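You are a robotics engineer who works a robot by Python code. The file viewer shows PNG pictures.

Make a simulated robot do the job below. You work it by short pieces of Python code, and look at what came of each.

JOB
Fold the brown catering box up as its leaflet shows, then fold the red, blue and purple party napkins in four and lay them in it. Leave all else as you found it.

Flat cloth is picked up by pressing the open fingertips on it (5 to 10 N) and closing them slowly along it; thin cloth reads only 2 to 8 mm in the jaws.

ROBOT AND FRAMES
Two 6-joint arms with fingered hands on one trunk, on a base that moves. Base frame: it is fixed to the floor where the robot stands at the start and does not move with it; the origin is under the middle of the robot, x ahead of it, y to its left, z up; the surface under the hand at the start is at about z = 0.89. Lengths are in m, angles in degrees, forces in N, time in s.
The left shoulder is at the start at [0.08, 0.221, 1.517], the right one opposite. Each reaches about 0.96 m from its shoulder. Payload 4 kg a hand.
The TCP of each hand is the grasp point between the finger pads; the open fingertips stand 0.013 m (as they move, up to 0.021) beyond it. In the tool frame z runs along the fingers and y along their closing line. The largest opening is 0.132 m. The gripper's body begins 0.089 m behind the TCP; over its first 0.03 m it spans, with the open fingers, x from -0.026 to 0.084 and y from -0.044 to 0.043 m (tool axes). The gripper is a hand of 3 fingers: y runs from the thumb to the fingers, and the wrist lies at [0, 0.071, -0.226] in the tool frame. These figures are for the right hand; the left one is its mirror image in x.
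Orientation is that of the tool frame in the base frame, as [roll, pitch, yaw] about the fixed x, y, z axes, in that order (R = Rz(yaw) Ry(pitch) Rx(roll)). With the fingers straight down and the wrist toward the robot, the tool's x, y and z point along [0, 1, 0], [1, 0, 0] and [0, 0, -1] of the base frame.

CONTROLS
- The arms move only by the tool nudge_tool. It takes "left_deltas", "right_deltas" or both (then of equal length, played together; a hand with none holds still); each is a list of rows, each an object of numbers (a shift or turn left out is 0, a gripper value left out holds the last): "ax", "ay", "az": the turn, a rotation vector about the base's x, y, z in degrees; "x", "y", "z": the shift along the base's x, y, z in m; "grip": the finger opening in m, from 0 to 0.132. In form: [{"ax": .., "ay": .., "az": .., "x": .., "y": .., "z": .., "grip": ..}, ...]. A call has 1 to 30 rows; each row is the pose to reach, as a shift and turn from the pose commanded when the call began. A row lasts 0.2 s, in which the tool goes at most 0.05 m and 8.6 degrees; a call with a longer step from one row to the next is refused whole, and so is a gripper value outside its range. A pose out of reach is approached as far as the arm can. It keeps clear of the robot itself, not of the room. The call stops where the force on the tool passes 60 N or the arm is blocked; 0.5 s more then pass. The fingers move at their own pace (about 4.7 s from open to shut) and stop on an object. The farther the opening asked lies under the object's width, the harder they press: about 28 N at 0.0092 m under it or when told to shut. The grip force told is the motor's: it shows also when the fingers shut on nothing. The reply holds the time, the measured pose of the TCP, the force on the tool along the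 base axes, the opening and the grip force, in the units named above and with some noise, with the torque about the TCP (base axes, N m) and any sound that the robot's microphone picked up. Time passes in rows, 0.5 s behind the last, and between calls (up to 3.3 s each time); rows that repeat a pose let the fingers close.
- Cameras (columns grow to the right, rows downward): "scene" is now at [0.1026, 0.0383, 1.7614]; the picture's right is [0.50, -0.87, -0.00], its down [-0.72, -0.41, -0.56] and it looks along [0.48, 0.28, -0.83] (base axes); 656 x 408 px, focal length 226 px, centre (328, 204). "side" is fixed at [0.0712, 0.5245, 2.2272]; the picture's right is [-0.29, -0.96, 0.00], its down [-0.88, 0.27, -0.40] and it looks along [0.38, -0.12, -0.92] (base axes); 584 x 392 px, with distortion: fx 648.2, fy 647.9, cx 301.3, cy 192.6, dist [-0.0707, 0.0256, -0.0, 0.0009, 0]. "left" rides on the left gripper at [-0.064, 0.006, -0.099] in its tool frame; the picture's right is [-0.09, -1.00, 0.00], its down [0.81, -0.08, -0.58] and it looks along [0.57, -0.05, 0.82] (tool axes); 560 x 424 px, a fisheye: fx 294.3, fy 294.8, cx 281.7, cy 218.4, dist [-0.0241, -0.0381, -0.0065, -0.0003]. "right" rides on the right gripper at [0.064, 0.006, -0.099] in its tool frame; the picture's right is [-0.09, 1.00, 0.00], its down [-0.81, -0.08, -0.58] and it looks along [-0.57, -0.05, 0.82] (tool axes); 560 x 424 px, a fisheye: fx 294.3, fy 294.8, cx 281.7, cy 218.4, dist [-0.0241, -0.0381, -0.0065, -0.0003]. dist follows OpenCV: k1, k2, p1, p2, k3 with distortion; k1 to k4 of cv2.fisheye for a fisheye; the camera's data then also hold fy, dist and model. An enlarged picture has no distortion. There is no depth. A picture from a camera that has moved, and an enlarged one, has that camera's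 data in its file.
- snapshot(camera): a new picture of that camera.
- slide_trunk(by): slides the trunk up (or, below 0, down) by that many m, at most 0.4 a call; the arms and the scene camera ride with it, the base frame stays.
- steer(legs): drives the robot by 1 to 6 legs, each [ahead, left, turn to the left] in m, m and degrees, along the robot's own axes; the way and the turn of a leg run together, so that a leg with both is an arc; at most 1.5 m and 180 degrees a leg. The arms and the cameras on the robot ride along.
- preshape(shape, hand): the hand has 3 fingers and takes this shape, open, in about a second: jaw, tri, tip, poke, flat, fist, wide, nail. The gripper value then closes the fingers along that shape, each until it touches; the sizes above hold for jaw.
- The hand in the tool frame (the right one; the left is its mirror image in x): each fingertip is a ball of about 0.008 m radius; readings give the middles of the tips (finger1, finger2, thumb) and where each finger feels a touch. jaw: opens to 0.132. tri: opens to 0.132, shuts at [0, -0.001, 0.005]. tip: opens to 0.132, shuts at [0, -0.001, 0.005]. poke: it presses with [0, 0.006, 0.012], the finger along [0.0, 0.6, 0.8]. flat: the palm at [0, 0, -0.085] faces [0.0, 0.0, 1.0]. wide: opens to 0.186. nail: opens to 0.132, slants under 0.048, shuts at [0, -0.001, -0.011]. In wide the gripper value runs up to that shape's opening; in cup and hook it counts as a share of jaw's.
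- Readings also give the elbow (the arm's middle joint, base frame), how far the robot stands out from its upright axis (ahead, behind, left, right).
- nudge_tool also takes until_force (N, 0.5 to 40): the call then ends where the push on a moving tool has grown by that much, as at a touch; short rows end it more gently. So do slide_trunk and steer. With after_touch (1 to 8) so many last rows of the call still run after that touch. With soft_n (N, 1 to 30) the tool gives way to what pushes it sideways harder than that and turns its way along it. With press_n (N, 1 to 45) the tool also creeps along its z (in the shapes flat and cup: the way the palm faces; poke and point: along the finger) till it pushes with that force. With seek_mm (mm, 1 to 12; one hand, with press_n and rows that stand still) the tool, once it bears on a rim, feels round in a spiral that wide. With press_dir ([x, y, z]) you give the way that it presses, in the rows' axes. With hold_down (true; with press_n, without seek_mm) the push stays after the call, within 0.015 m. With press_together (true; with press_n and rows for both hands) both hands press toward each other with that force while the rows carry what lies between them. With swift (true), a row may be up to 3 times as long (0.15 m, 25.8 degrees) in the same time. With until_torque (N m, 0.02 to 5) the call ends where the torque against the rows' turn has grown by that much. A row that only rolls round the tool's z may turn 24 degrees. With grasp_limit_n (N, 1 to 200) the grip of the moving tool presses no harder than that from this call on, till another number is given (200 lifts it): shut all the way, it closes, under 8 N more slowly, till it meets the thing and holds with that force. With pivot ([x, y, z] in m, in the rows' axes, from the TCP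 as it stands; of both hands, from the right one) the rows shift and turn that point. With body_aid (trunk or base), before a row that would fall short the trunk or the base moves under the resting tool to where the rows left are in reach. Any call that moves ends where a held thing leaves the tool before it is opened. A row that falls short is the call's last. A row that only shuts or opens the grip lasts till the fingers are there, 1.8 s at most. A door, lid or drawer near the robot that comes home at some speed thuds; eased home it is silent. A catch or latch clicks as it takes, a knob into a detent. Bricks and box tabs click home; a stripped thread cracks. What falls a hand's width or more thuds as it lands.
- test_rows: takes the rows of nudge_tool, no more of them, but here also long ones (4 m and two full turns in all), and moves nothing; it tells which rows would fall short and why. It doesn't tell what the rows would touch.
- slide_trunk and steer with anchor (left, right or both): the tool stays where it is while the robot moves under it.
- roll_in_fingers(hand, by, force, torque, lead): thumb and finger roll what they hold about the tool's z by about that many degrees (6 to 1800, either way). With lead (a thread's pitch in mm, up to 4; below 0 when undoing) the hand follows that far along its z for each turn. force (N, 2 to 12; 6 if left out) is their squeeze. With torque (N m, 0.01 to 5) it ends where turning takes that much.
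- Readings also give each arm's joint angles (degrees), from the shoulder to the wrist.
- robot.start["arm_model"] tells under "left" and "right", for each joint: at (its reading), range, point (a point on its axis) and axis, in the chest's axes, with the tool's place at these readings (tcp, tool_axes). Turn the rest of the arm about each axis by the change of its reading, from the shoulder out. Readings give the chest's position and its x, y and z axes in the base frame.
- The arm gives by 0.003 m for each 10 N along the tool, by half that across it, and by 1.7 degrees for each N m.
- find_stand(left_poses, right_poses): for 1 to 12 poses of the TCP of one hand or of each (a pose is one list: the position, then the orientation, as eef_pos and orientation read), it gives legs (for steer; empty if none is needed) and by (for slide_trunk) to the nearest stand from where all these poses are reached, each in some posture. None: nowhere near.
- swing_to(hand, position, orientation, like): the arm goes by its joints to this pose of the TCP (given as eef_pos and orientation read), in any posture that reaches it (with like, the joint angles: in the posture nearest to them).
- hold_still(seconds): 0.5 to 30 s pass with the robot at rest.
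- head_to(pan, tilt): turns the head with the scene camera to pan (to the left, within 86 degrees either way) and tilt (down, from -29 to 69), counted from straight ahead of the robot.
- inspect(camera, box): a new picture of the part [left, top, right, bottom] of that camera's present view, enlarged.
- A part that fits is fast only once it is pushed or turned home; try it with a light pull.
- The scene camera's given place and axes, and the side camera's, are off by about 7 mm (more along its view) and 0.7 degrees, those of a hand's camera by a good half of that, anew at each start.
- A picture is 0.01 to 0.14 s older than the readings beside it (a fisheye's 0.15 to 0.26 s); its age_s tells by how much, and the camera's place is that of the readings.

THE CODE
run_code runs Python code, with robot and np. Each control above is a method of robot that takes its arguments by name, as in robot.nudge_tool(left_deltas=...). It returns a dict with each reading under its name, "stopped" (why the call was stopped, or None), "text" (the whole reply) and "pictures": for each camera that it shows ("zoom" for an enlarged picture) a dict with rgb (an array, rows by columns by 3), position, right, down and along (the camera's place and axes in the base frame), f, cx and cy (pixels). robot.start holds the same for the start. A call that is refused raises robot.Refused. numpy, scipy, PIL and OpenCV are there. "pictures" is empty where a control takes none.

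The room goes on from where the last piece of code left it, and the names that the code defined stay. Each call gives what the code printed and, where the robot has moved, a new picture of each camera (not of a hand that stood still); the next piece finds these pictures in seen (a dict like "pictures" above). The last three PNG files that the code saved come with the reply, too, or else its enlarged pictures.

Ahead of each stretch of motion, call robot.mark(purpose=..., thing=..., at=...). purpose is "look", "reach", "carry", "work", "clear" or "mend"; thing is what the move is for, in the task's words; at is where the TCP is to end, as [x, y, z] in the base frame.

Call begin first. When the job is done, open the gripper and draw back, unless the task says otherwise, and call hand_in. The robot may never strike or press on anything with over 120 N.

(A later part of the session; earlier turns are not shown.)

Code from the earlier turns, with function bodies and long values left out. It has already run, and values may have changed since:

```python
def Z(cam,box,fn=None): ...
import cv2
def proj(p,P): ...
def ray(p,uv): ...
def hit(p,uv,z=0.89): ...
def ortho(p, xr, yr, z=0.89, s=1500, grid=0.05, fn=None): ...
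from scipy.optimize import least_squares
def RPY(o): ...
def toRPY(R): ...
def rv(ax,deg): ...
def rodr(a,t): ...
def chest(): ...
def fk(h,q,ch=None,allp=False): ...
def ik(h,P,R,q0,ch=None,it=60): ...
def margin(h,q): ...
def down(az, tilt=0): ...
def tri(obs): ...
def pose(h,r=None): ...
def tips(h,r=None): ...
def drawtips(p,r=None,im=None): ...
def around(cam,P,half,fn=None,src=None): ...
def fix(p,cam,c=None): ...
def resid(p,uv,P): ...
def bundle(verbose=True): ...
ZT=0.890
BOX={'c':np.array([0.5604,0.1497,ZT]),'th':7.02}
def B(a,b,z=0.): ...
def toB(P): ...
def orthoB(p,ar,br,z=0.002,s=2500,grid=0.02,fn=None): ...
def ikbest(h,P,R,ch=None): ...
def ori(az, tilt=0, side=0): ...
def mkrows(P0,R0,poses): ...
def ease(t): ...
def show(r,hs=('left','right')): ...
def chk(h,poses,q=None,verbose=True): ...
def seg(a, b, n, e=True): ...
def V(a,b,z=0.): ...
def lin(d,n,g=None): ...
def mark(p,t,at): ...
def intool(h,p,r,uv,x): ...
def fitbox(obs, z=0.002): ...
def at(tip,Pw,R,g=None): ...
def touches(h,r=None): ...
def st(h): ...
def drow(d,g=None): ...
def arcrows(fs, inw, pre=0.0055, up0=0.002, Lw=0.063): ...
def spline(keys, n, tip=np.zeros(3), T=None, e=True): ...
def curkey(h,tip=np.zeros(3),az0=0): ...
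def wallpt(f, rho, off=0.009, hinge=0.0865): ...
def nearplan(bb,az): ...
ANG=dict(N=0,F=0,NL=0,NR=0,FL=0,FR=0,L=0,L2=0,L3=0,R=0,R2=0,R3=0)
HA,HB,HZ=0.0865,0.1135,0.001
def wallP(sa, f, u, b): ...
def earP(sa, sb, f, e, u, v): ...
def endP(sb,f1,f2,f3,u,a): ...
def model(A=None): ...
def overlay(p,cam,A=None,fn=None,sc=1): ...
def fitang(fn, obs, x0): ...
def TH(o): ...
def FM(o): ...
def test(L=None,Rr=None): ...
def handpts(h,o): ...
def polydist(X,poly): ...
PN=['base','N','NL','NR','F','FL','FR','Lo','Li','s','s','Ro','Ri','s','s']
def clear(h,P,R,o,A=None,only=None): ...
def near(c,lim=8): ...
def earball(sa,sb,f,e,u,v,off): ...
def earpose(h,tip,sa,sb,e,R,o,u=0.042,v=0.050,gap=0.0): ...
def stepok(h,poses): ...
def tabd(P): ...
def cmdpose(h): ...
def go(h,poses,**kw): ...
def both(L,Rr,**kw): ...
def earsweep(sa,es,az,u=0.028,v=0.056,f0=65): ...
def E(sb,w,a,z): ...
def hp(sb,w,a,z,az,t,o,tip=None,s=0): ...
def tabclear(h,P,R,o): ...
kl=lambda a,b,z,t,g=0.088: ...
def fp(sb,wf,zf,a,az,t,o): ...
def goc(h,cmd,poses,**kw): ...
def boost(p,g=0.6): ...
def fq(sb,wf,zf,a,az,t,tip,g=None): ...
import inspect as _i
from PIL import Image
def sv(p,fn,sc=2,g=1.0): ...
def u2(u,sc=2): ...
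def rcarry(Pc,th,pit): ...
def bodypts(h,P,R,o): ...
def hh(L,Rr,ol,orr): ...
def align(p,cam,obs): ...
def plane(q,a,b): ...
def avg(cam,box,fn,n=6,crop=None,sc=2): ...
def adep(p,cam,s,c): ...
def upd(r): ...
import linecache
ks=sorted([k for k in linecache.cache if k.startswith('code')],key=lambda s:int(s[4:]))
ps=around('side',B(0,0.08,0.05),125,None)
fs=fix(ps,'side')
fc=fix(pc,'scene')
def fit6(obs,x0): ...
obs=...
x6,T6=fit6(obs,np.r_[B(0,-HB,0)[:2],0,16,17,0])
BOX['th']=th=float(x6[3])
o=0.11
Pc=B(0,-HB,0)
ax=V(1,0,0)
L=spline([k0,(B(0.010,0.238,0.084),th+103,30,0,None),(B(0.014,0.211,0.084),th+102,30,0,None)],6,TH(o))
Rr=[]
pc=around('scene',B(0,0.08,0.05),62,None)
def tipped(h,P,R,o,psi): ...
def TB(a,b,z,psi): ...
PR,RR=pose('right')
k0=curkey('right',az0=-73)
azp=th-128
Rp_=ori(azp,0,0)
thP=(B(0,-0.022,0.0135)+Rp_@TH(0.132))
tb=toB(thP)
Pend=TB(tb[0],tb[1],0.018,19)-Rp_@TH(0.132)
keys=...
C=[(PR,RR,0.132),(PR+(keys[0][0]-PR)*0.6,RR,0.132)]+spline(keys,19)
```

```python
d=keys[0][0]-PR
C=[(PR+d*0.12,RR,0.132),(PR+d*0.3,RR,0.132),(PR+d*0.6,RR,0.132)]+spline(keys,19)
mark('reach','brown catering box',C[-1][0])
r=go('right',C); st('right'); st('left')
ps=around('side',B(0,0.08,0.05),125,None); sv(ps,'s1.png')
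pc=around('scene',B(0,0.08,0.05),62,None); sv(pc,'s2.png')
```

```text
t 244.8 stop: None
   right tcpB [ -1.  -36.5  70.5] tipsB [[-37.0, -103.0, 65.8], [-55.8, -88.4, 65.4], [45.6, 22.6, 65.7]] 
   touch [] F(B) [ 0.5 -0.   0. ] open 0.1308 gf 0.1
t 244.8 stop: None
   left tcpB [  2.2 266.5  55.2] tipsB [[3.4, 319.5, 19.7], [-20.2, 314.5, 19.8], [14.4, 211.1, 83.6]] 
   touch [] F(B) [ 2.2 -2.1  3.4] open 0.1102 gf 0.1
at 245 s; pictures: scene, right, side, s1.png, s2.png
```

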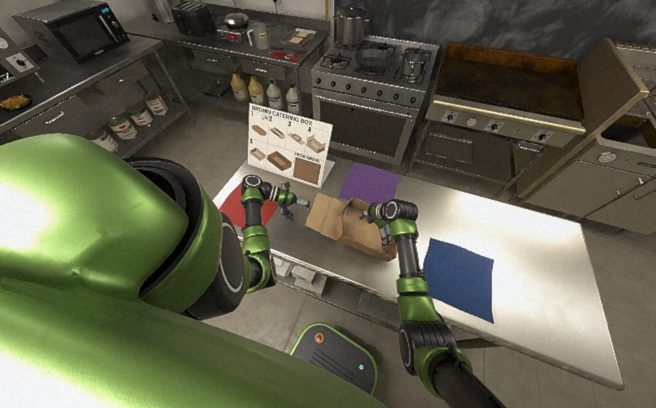

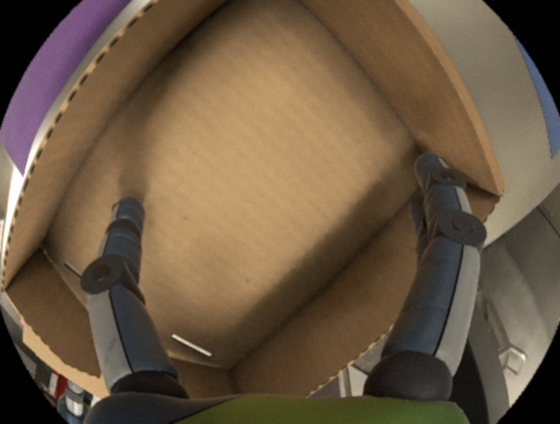

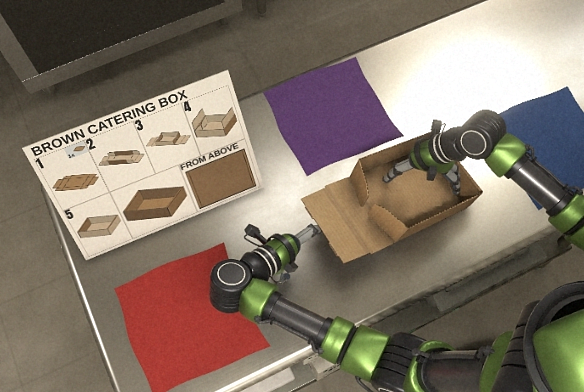

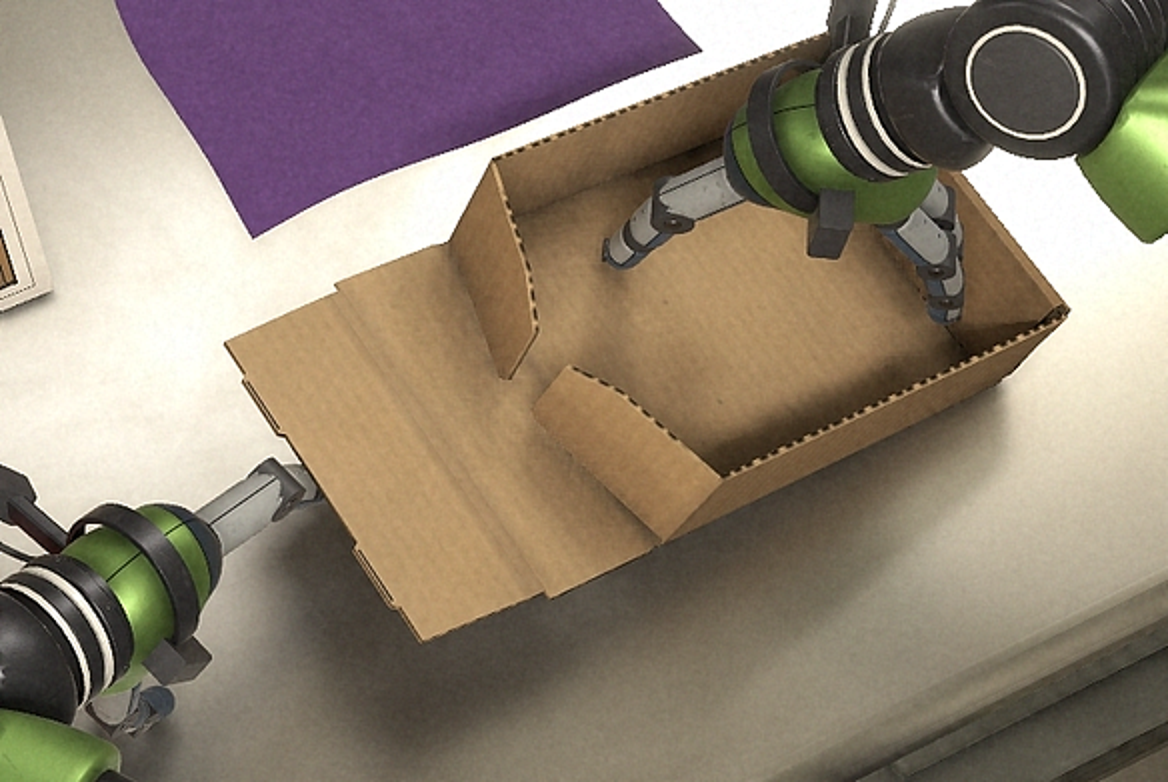

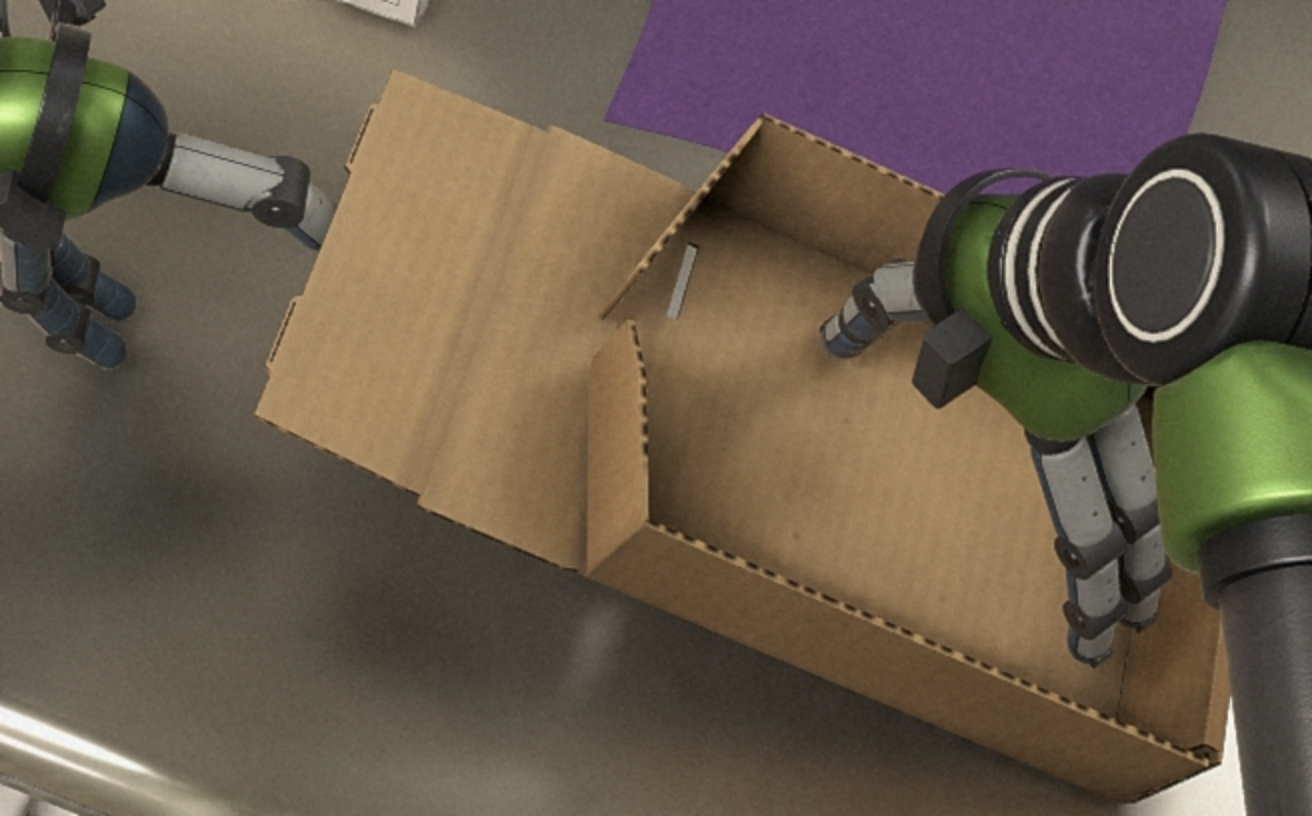

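```python
fs=fix(ps,'side'); fc=fix(pc,'scene')
obs=[(fs,(223,343),(.0807,.246,.002)),(fs,(424,642),(-.0807,.246,.002)),(fs,(335,282),(.0875,.1775,.002)),(fs,(550,598),(-.0875,.1775,.002)),
(fc,(393,70),(.0807,.246,.002)),(fc,(255,413),(-.0807,.246,.002)),(fc,(550,126),(.0875,.1775,.002)),(fc,(418,506),(-.0875,.1775,.002)),(fc,(688,241),(.064,.1095,.002)),(fc,(668,317),(.028,.1095,.002)),(fc,(1127,802),(-.0877,-.1135,.001))]
x6,T6=fit6(obs,x6)
BOX['th']=th=float(x6[3]); BOX['c']=np.r_[x6[:2],ZT]+V(0,HB,0); psi0=x6[4]
PR,RR=pose('right'); k0=curkey('left',TH(o),az0=115); t0=toB(k0[0]); print(t0,toB(tips('right')))
Rr=[];L=[]
for i,f in enumerate((1.0,0.9,0.76,0.6,0.44,0.28,0.14,0.04,0.0)):
    Rr.append((TB(tb[0],tb[1]+0.001,0.0105,psi0*f)-RR@TH(0.132),RR,None))
    s=1-f; L.append(hp(1,HB-(t0[1]+(0.1935-t0[1])*s),t0[0],t0[2]+(0.083-t0[2])*s,th+102-2*s,30-1*s,o)[:2]+(None,))
print([tipped('right',P_,R_,0.132,psi0*f) for (P_,R_,g),f in zip(Rr,(1.0,0.9,0.76,0.6,0.44,0.28,0.14,0.04,0.0))])
if stepok('right',Rr) and stepok('left',L) and abs(x6[4]-19)<2.5:
    mark('work','brown catering box',Rr[-1][0])
    r=both(L,Rr); st('left'); st('right')
    r=upd(robot.nudge_tool(right_deltas=[dict(z=-0.001)]*4,press_n=24,press_dir=[0,0,-1],hold_down=True)); st('right')
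    ps=around('side',B(0,0.06,0.05),115,None); overlay(ps,'side',fn='s1.png',sc=2)
    pc=around('scene',B(0,0.1,0.05),48,None); overlay(pc,'scene',fn='s2.png',sc=2)
```

```text
[ 0.5741  0.0196 -0.0015 14.3239 19.2419 -0.2332] [0.1 1.2 0.7 1.  1.5 1.  0.3 1.4 0.5 0.6 0.7]
[0.0127 0.2152 0.0836] [[-0.0404 -0.098   0.0658]
 [-0.0592 -0.0832  0.0654]
 [ 0.043   0.0271  0.0657]]
[(np.float64(0.4), 'base'), (np.float64(0.5), 'base'), (np.float64(0.5), 'base'), (np.float64(0.5), 'base'), (np.float64(0.5), 'base'), (np.float64(0.5), 'base'), (np.float64(0.5), 'base'), (np.float64(0.5), 'base'), (np.float64(0.0), 'base')]
right max step [0.008 0.   ] 9
left max step [0.003 0.519] 9
t 247.1 stop: None
   left tcpB [  2.6 250.8  55.8] tipsB [[5.2, 304.4, 21.1], [-18.6, 300.1, 21.4], [13.3, 193.1, 83.0]] 
   touch [None, None, [9.6, 182.2, 80.9]] F(B) [1.8 1.1 1.5] open 0.1099 gf 0.0
t 247.1 stop: None
   right tcpB [  0.8 -21.   16.3] tipsB [[-35.8, -87.1, 10.9], [-54.5, -72.2, 10.5], [48.1, 37.7, 12.2]] 
   touch [[-36.4, -86.1, 2.6], None, [46.9, 38.6, 5.6]] F(B) [ 0.4 -3.   4.5] open 0.1314 gf 0.0
t 248.9 stop: None
   right tcpB [  2.  -19.5  12.8] tipsB [[-35.5, -87.1, 8.1], [-53.5, -72.3, 7.1], [49.2, 39.2, 8.3]] 
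   touch [[-36.2, -85.6, 2.4], [-55.0, -73.5, 3.4], [48.4, 39.5, 2.5]] F(B) [-2.8 -2.5 25. ] open 0.1317 gf 0.1
at 249 s; pictures: scene, right, left, side, s1.png, s2.png
```

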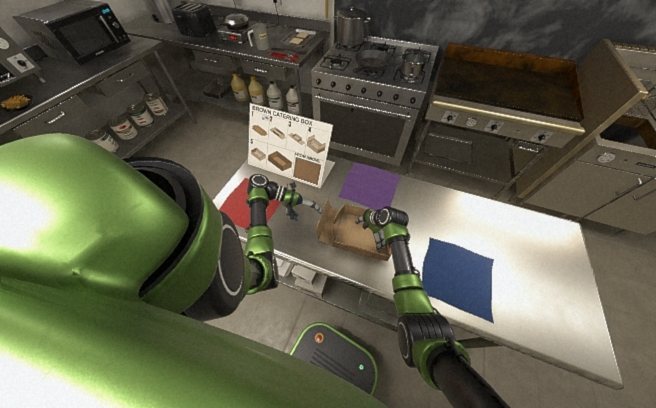

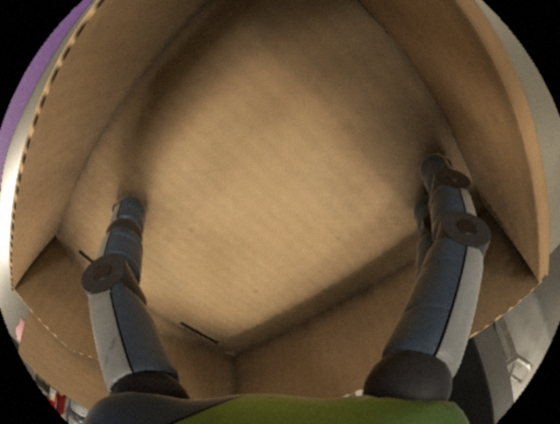

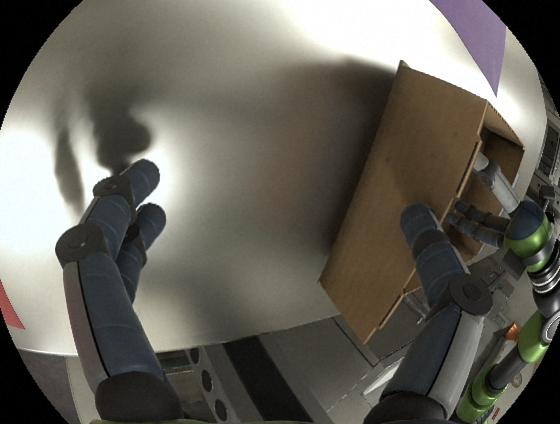

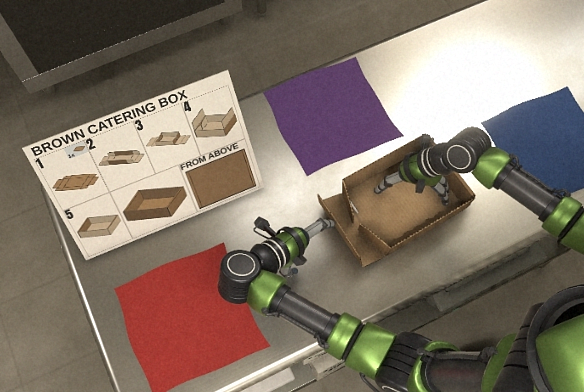

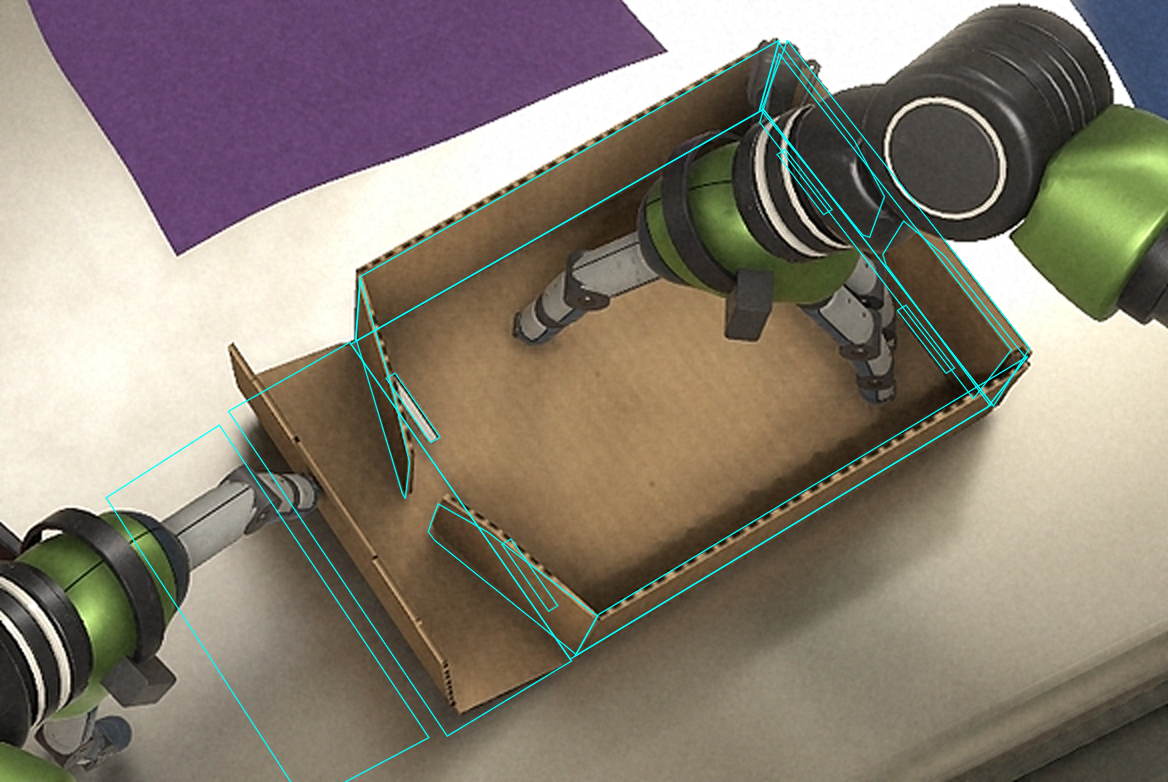

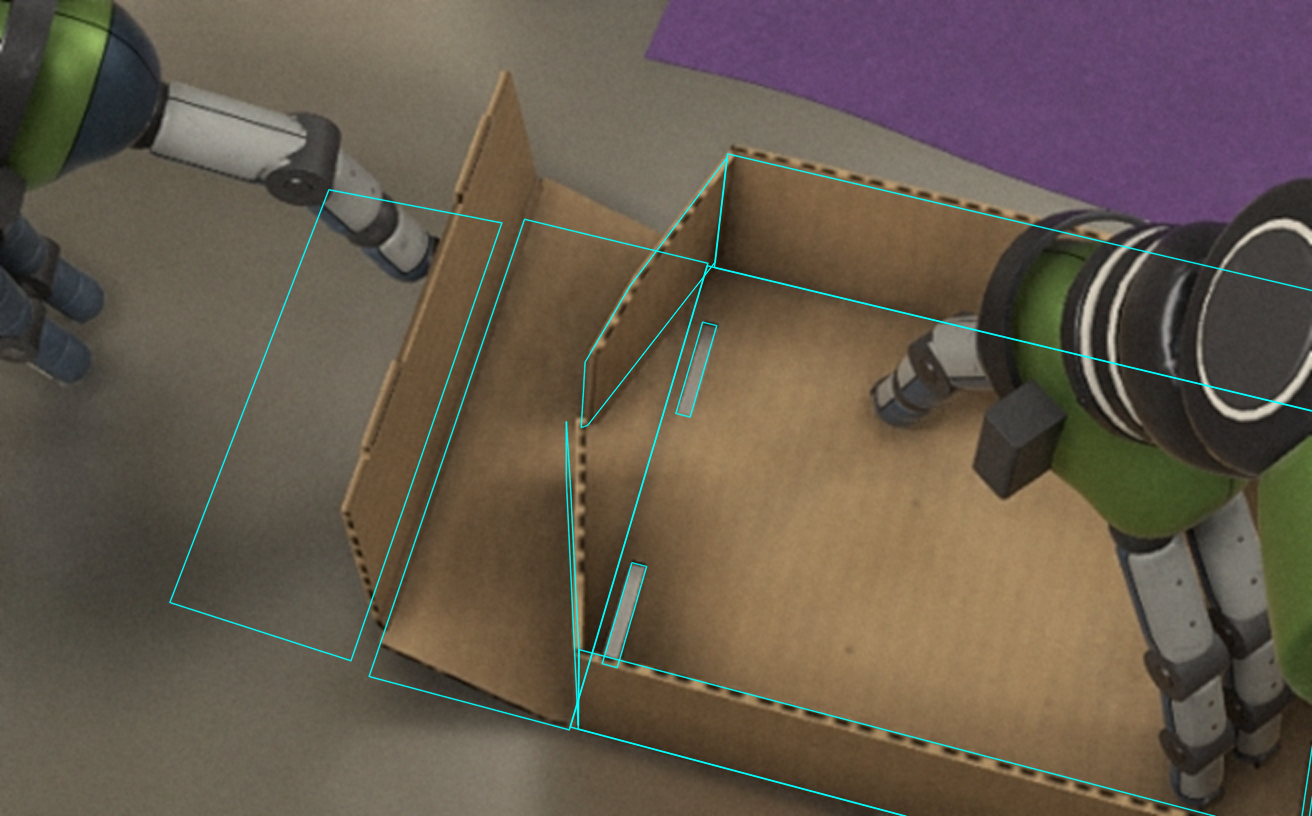

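```python
x=fitang(lambda x:[endP(1,x[0],x[1],x[1],.064,.0875),endP(1,x[0],x[1],x[1],.064,-.0875),endP(1,x[0],x[1],x[1],.1325,.0807),endP(1,x[0],x[1],x[1],.1325,-.0807),endP(1,x[0],x[1],x[1],.1325,.0807),endP(1,x[0],x[1],x[1],.1325,-.0807)],[(pc,'scene',u2((543,178))),(pc,'scene',u2((382,642))),(pc,'scene',u2((505,71))),(pc,'scene',u2((346,512))),(ps,'side',u2((232,345))),(ps,'side',u2((444,660)))],[35,20])
from scipy.optimize import minimize
def flapeq(w,z,mode,fing=None,x0=(35,20,20)):
    def geo(f):
        f1,f2,f3=np.radians(np.cumsum(f)); h2=np.array([-64*np.cos(f1),1.2+64*np.sin(f1)]); h3=h2+5.6*np.array([-np.cos(f2),np.sin(f2)]); d=np.array([-np.cos(f3),np.sin(f3)]); n=np.array([np.sin(f3),np.cos(f3)])
        v=np.array([w,z])-h3; return v@d,-(v@n),h2
    def en(a,y): return a*a/2 if a<y else y*y/2+(y*(a-y)+0.1*(a-y)**2/2)
    y=1e3 if mode==0 else 45
    E_=lambda f:1.3*en(f[0],y)+en(f[1],y)+en(f[2],y)+55*max(0,f[0]-70)*min(1,max(0,f[0]-70)/4)
    s=minimize(E_,x0,constraints=[dict(type='ineq',fun=lambda f:geo(f)[1]-10.5)],method='SLSQP'); return s.x,geo(s.x)
for path in ([(-80,83),(-55,101),(-14,113),(16,113),(34,104),(43,95)],[(-80,83),(-64,90),(-48,95),(-30,100),(-10,103),(8,103),(22,100),(33,95),(42,88),(48,80)]):
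    for mode in (0,1):
        x0=(35,20,20); out=[]
        for w,z in path:
            x0,(s,gp,h2)=flapeq(w,z,mode,x0=x0); out.append((w,z,x0.round(0).tolist(),round(s)))
        print(mode,out)
```

```text
fit [24.3 29.7] res [1.  0.5 0.9 0.3 0.4 1.1]
0 [(-80, 83, [32.0, 22.0, 20.0], 47), (-55, 101, [37.0, 32.0, 29.0], 55), (-14, 113, [35.0, 47.0, 45.0], 79), (16, 113, [34.0, 54.0, 52.0], 98), (34, 104, [34.0, 59.0, 58.0], 106), (43, 95, [33.0, 62.0, 61.0], 110)]
1 [(-80, 83, [32.0, 22.0, 20.0], 47), (-55, 101, [37.0, 32.0, 29.0], 55), (-14, 113, [33.0, 50.0, 43.0], 81), (16, 113, [28.0, 64.0, 47.0], 104), (34, 104, [26.0, 68.0, 55.0], 114), (43, 95, [24.0, 70.0, 59.0], 118)]
0 [(-80, 83, [32.0, 22.0, 20.0], 47), (-64, 90, [38.0, 27.0, 24.0], 45), (-48, 95, [40.0, 34.0, 31.0], 46), (-30, 100, [37.0, 44.0, 41.0], 58), (-10, 103, [34.0, 51.0, 49.0], 74), (8, 103, [33.0, 56.0, 54.0], 87), (22, 100, [32.0, 59.0, 57.0], 96), (33, 95, [32.0, 62.0, 60.0], 102), (42, 88, [32.0, 64.0, 63.0], 106), (48, 80, [31.0, 67.0, 66.0], 109)]
1 [(-80, 83, [32.0, 22.0, 20.0], 47), (-64, 90, [38.0, 27.0, 24.0], 45), (-48, 95, [40.0, 34.0, 31.0], 46), (-30, 100, [37.0, 44.0, 41.0], 58), (-10, 103, [29.0, 59.0, 44.0], 79), (8, 103, [27.0, 66.0, 48.0], 93), (22, 100, [25.0, 68.0, 53.0], 103), (33, 95, [24.0, 70.0, 57.0], 110), (42, 88, [23.0, 72.0, 61.0], 115), (48, 80, [22.0, 74.0, 64.0], 117)]
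at 249 s; pictures: none, as the robot has not moved
```

```python
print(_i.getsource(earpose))
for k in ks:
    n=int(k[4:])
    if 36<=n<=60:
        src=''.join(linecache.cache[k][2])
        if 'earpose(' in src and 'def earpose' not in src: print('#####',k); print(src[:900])
p1=around('scene',B(0,0.125,0.03),24,None); Image.fromarray(cv2.resize(boost(p1,0.7),None,fx=2,fy=2,interpolation=cv2.INTER_CUBIC)).save('s1.png')
p2=around('side',B(0,0.125,0.03),42,None); Image.fromarray(cv2.resize(boost(p2,0.6),None,fx=2,fy=2,interpolation=cv2.INTER_CUBIC)).save('s2.png')
```

```text
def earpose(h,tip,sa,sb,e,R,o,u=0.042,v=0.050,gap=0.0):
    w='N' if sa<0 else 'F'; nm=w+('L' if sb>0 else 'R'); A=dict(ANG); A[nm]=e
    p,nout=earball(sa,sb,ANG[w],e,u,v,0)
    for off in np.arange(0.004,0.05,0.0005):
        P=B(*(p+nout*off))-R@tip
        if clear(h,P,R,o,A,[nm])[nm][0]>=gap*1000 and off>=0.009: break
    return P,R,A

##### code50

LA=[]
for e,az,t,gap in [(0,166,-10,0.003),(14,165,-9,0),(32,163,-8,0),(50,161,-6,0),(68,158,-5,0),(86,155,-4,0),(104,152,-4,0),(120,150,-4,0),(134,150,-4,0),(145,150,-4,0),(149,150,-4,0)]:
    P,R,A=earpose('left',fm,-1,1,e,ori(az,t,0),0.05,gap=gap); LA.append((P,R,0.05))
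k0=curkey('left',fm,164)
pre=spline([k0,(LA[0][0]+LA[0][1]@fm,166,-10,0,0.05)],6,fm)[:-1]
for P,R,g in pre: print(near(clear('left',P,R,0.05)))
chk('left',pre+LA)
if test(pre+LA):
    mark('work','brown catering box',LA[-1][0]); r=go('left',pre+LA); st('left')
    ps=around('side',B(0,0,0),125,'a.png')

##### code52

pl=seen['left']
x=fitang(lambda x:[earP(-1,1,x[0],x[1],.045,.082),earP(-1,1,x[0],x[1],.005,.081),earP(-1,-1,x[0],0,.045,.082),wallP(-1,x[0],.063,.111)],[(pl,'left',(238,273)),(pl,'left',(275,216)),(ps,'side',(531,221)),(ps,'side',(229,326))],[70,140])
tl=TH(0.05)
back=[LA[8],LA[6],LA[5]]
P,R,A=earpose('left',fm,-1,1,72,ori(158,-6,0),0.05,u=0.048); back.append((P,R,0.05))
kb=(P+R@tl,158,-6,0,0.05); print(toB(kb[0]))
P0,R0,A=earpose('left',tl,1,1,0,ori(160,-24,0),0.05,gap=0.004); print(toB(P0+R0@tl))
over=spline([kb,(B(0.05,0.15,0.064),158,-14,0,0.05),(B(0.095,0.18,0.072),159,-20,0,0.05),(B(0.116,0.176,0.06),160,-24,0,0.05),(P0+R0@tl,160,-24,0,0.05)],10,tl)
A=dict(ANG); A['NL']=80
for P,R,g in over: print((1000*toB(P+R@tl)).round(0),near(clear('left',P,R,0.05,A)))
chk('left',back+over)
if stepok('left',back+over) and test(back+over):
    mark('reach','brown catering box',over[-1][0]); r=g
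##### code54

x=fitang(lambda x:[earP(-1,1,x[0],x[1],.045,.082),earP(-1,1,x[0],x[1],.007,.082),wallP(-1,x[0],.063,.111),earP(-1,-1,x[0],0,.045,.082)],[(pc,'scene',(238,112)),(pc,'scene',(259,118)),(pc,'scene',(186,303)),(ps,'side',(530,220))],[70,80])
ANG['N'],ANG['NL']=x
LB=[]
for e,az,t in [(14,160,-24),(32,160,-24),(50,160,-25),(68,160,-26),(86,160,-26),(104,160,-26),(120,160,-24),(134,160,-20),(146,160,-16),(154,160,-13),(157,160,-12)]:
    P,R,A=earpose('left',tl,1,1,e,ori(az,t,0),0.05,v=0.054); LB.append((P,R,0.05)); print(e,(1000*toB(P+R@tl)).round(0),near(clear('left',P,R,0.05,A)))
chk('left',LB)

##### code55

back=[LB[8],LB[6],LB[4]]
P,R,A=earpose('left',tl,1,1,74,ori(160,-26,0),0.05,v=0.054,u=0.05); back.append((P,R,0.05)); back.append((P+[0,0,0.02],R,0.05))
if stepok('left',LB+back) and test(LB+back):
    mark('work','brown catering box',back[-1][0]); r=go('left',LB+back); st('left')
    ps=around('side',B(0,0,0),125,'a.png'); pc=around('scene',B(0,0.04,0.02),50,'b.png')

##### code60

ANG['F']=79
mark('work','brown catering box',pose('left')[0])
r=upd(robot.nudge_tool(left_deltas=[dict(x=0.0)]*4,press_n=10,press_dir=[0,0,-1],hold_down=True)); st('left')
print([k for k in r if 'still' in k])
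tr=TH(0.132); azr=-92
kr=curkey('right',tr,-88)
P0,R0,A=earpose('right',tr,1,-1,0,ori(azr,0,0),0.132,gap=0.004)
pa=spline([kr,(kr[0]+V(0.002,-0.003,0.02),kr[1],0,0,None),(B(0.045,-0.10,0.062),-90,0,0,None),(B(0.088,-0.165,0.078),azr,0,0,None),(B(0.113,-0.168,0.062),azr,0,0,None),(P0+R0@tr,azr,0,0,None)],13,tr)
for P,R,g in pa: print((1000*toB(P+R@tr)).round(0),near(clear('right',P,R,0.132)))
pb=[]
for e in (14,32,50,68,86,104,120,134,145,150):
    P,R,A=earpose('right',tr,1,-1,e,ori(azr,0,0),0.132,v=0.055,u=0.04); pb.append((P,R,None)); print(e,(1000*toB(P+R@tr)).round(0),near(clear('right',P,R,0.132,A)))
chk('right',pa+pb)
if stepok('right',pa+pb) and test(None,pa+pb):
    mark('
at 249 s; pictures: s1.png, s2.png
```

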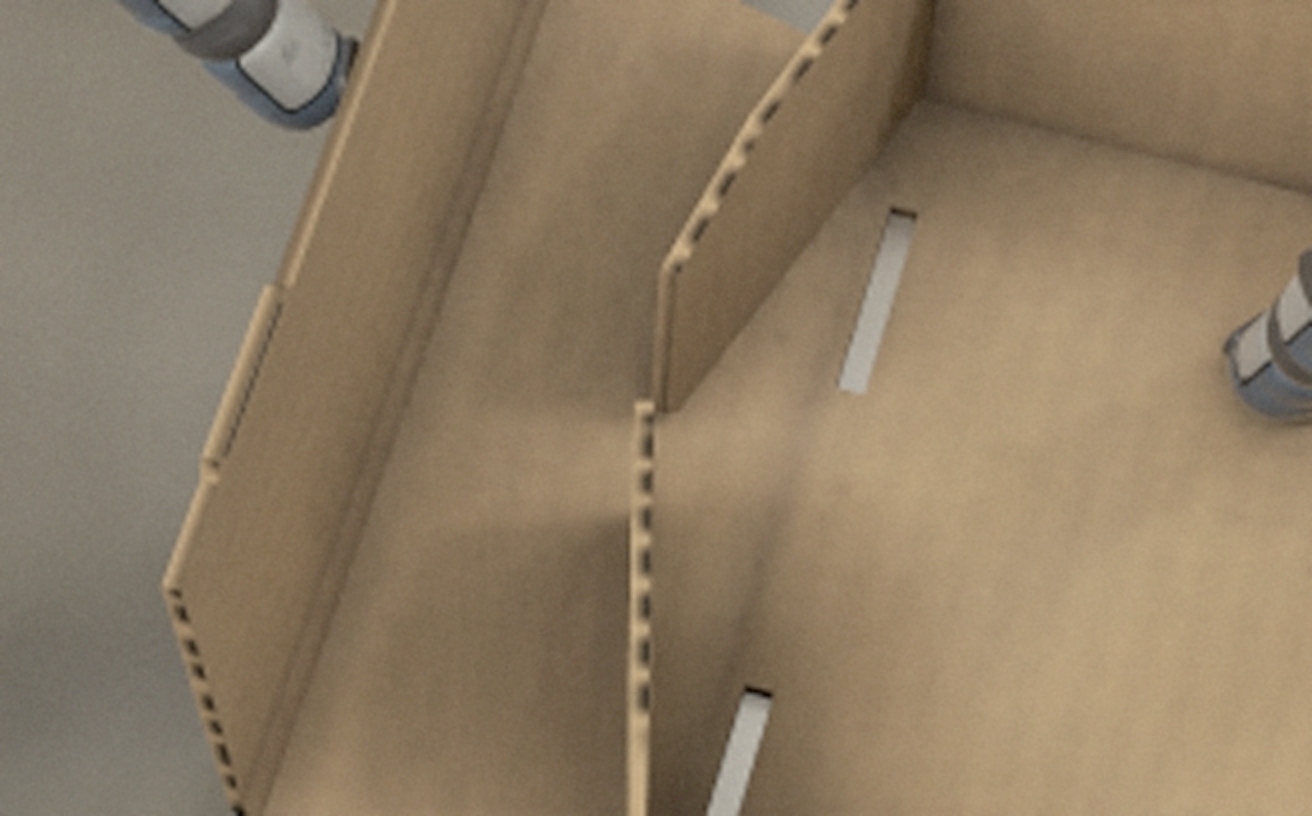

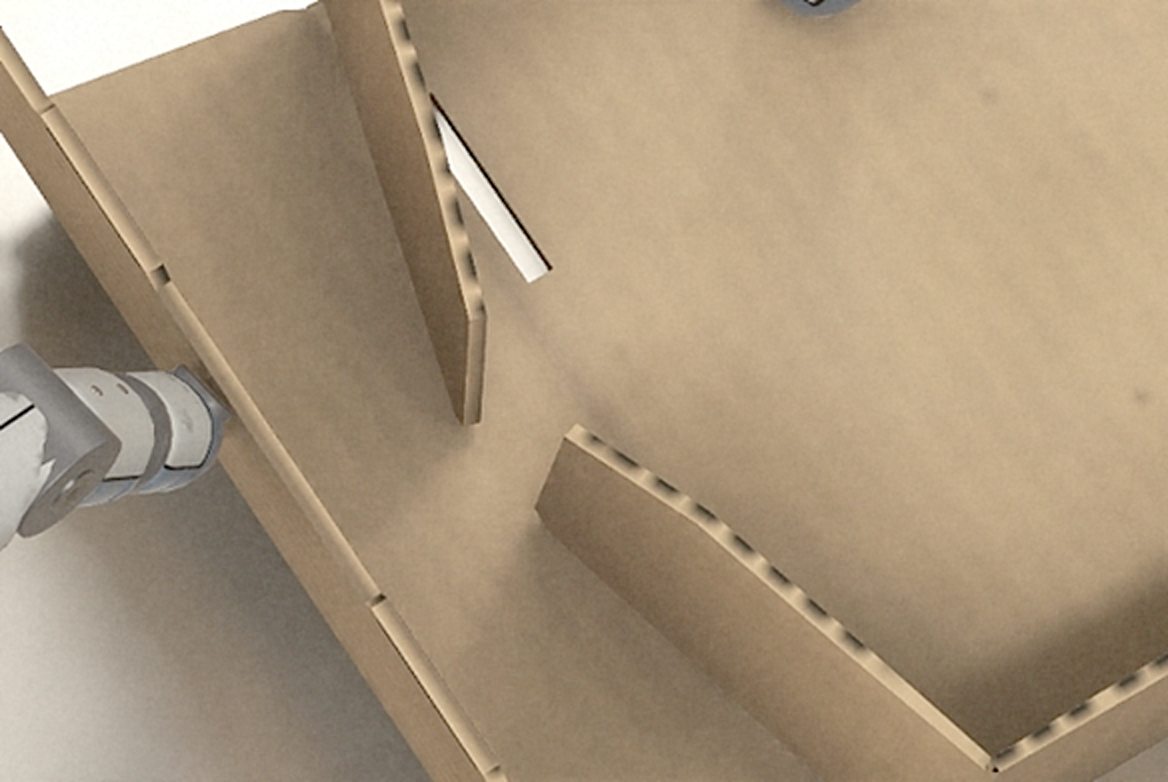

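```python
fs=fix(p2,'side'); fc=fix(p1,'scene')
for nm,us,uc in (('far tip top',(478,314),(667,266)),('far tip bottom',(472,424),(662,411)),('near tip top',(576,430),(645,405))):
    print(nm,(1000*toB(tri([(fs,u2(us)),(fc,u2(uc))]))).round(1))
x=fitang(lambda x:[earP(1,1,x[0],x[1],.045,.082),earP(1,1,x[0],x[1],.045,.082),earP(1,1,x[0],x[1],.007,.082),wallP(1,x[0],.063,.111),earP(-1,1,x[2],x[3],.045,.082),earP(-1,1,x[2],x[3],.045,.082),earP(-1,1,x[2],x[3],.007,.082),wallP(-1,x[2],.063,.111),earP(-1,1,x[2],x[3],.057,.057)],
 [(p2,'side',u2((478,314))),(p1,'scene',u2((667,266))),(p2,'side',u2((472,424))),(pc,'scene',u2((731,148))),(p2,'side',u2((576,430))),(p1,'scene',u2((645,405))),(p2,'side',u2((538,510))),(p2,'side',u2((995,768))),(p2,'side',u2((705,520)))],[85,73,85,75])
ANG['F'],ANG['FL'],ANG['N'],ANG['NL']=x; ANG.update(L=24.3,L2=29.7,L3=29.7)
for sa,w_,e_ in ((1,'F','FL'),(-1,'N','NL')): print([(1000*earP(sa,1,ANG[w_],ANG[e_],u,v)).round(1).tolist() for u,v in ((.057,.057),(.045,.082),(.003,.078))])
path=[(-.077,.083,30,.1045,99),(-.072,.083,31.5,.099,98),(-.067,.083,33,.0935,97),(-.061,.083,35,.088,96),(-.055,.083,37,.082,95),(-.049,.082,39,.0765,94),(-.043,.081,41,.071,93),(-.037,.079,42.5,.065,92),(-.032,.076,44,.0595,91),(-.027,.073,45,.054,90),(-.0235,.0705,46,.05,90),(-.022,.069,46,.05,90)]
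L=[hp(1,w,0.012-0.0008*i,z,th+daz,t,o_)[:2]+(0.05,) for i,(w,z,t,o_,daz) in enumerate(path)]
chk('left',L); stepok('left',L); print(test(L))
for (P_,R_,g),pp in zip(L,path): print((1000*toB(P_+R_@FM(pp[3]))).round(0),near(clear('left',P_,R_,pp[3],None,['Lo']),12))
```

```text
far tip top [ 12.7 134.2  53.9]
far tip bottom [  9.8 133.5  13.2]
near tip top [-10.5 131.3  51.4]
fit [84.4 73.5 85.6 75.1] res [0.3 0.8 0.7 1.  0.4 1.2 1.4 0.8 0.4]
[[37.7, 127.2, 63.0], [12.6, 134.3, 53.4], [12.4, 133.2, 11.3]]
[[-36.0, 125.7, 62.1], [-11.0, 132.1, 52.0], [-11.6, 131.0, 9.8]]
left bad [] min margin 5.6 end [  35.   17.   57.   80. -109.   72.]
left max step [0.009 2.236] 12
True
[ -4. 294.  21.] {}
[ -2. 283.  22.] {}
[ -1. 272.  22.] {}
[  1. 259.  22.] {}
[  2. 247.  23.] {}
[  3. 234.  23.] {}
[  4. 222.  23.] {}
[  4. 210.  23.] {}
[  5. 200.  22.] {}
[  5. 190.  22.] {'Lo': (9.7, 'f10.0')}
[  4. 183.  22.] {'Lo': (3.2, 'f10.0')}
[  3. 181.  20.] {'Lo': (2.7, 'f10.0')}
at 249 s; pictures: scene, side
```

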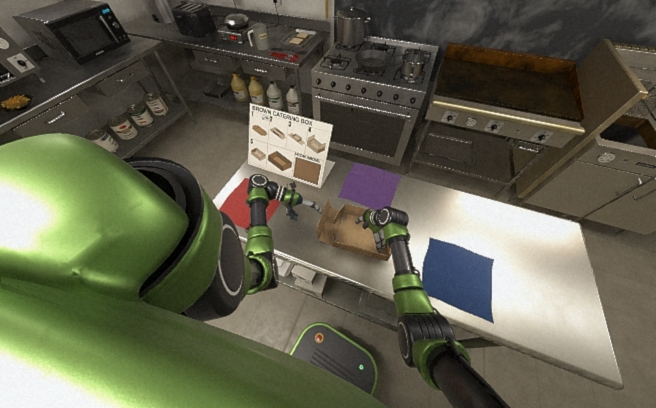

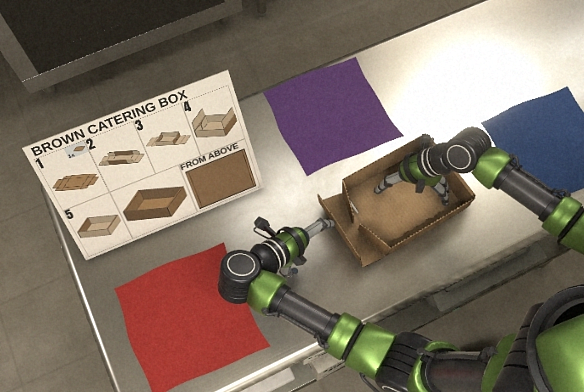

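```python
mark('work','brown catering box',L[-1][0])
r=go('left',L+[L[-1]]); st('left'); st('right')
def look(c=(0,0.13,0.04)):
    global ps,pc
    ps=around('side',B(*c),70,None); Image.fromarray(cv2.resize(boost(ps,0.7),None,fx=2,fy=2,interpolation=cv2.INTER_CUBIC)).save('s1.png')
    pc=around('scene',B(*c),38,None); Image.fromarray(cv2.resize(boost(pc,0.7),None,fx=2,fy=2,interpolation=cv2.INTER_CUBIC)).save('s2.png')
look()
```

```text
t 252.1 stop: None
   left tcpB [  3.5 161.9  48.7] tipsB [[15.9, 182.1, 20.2], [-9.3, 181.8, 20.8], [4.1, 135.7, 70.2]] 
   touch [[15.5, 174.8, 18.9], [-7.9, 174.3, 18.2], [3.2, 130.8, 64.5]] F(B) [4.4 0.8 4.8] open 0.0502 gf 0.0
t 252.1 stop: None
   right tcpB [  1.6 -20.5  13.4] tipsB [[-35.1, -86.6, 8.4], [-53.8, -72.6, 8.9], [48.4, 39.2, 9.0]] 
   touch [[-36.5, -86.3, 2.9], [-54.8, -74.2, 2.8], [47.9, 39.1, 1.4]] F(B) [-5.3 -4.6 26.1] open 0.1319 gf 0.0
at 252 s; pictures: scene, left, side, s1.png, s2.png
```

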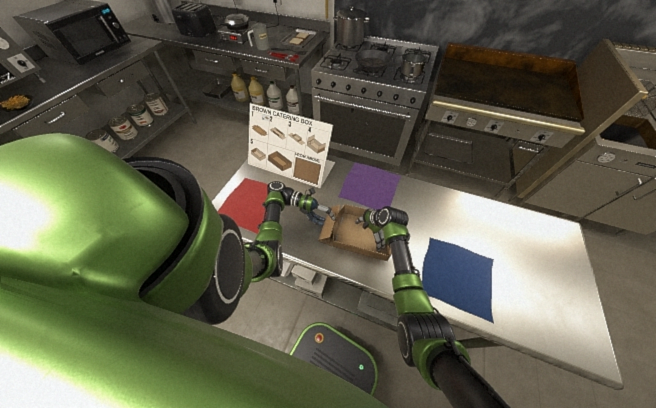

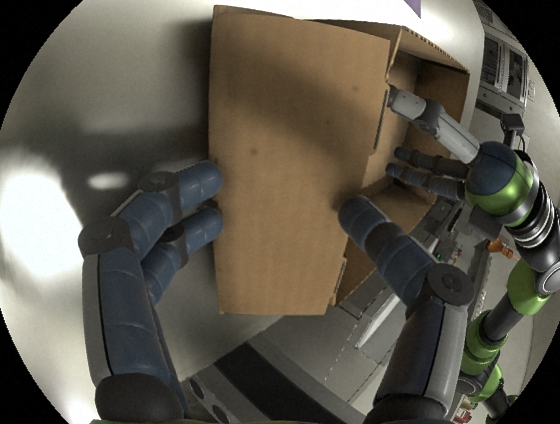

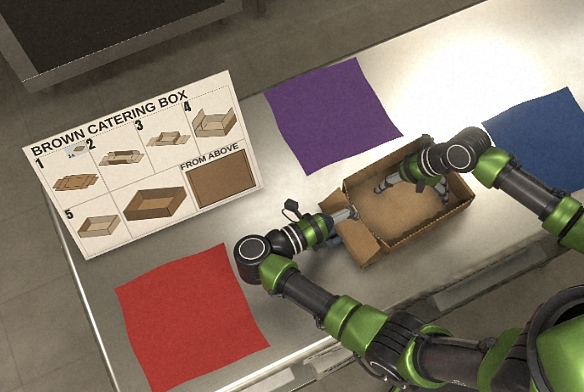

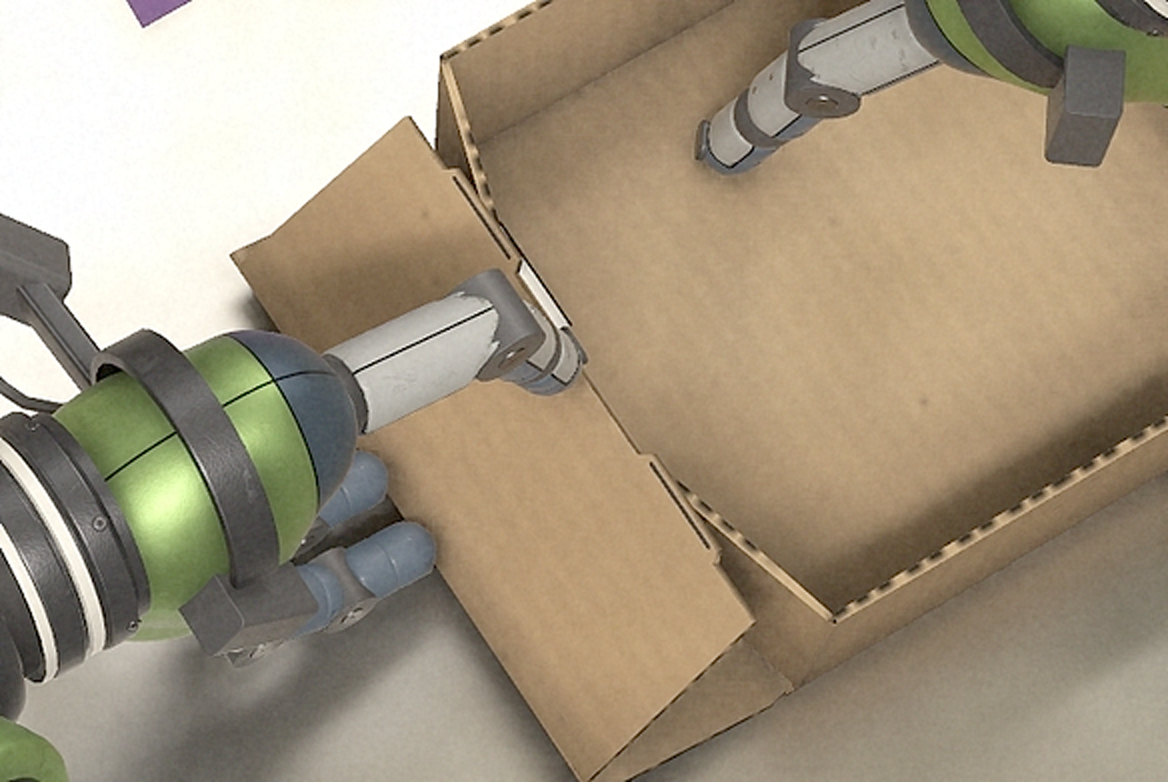

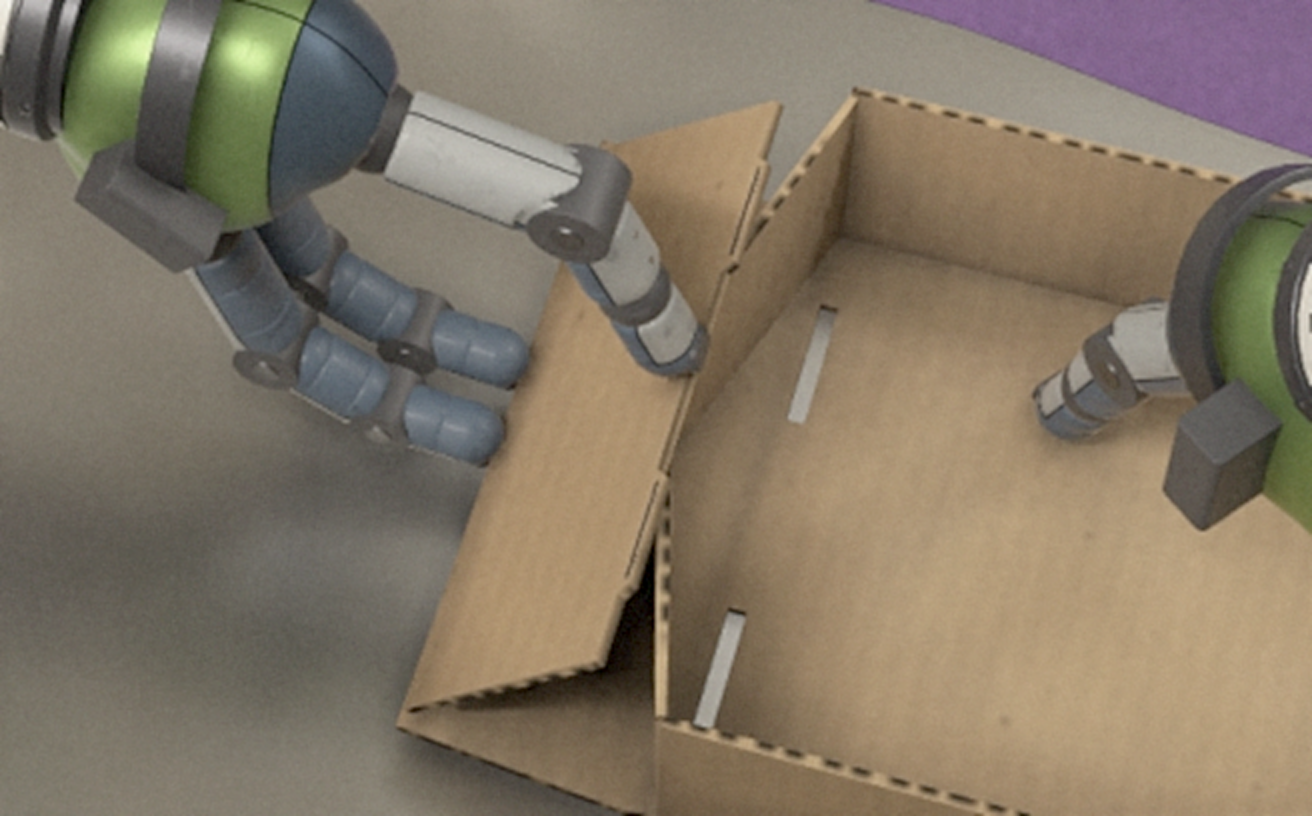

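```python
def flapP(f1,f2,f3,u,a):
    p=np.array([a,HB,HZ]); f=0
    for L_,df in ((0.064,f1),(0.0056,f2),(1,f3)):
        f+=np.radians(df); d=min(u,L_); p=p+d*np.array([0,np.cos(f),np.sin(f)]); u-=d
        if u<=0: break
    return p
def fitflap(obs,x0):
    x=fitang(lambda x:[flapP(x[0],x[1],x[1],u,a) for _,_,_,u,a in obs],[(p,c,u2(uv)) for p,c,uv,_,_ in obs],x0)
    print('hinge',(1000*flapP(x[0],x[1],x[1],.064,0)).round(1),'tip',(1000*flapP(x[0],x[1],x[1],.1322,0)).round(1),'panel slope',180-x[0]-2*x[1]); return x
xf=fitflap([(ps,'side',(232,256),.064,.0875),(ps,'side',(411,117),.1322,.0807),(ps,'side',(755,622),.1322,-.0807),(pc,'scene',(399,724),.064,-.0875),(pc,'scene',(779,102),.1322,.0807),(pc,'scene',(604,663),.1322,-.0807)],[20,60])
x=fitang(lambda x:[wallP(1,x[0],.063,.111),wallP(1,x[0],.063,.111),wallP(-1,x[1],.063,.111),wallP(-1,x[1],.063,.111)],[(ps,'side',u2((443,56))),(pc,'scene',u2((856,91))),(ps,'side',u2((834,620))),(pc,'scene',u2((661,720)))],[85,85])
ANG['F'],ANG['N']=x
for sa,w_,us,uc in ((1,'F',(492,205),(762,221)),(-1,'N',(682,487),(665,490))):
    out=[]
    for p_,cam,uv in ((ps,'side',us),(pc,'scene',uc)):
        P=toB(hit(fix(p_,cam),u2(uv),ZT+0.062)); r0=earP(sa,1,ANG[w_],75,.061,0); out.append(round(np.degrees(np.arctan2(abs(P[0]-r0[0]),P[1]-r0[1])),1))
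    print(w_,out)
p3=avg('left',[300,60,440,330],'s3.png',2)
```

```text
fit [16.2 62.1] res [1.7 0.7 1.2 0.9 1.2 1.3]
hinge [  0.  174.9  18.9] tip [  0.  127.8  64.2] panel slope 39.48556524399157
fit [86.1 86.9] res [0.5 1.6 0.9 0.5]
F [np.float64(74.8), np.float64(74.8)]
N [np.float64(75.4), np.float64(75.8)]
at 252 s; pictures: s3.png
```

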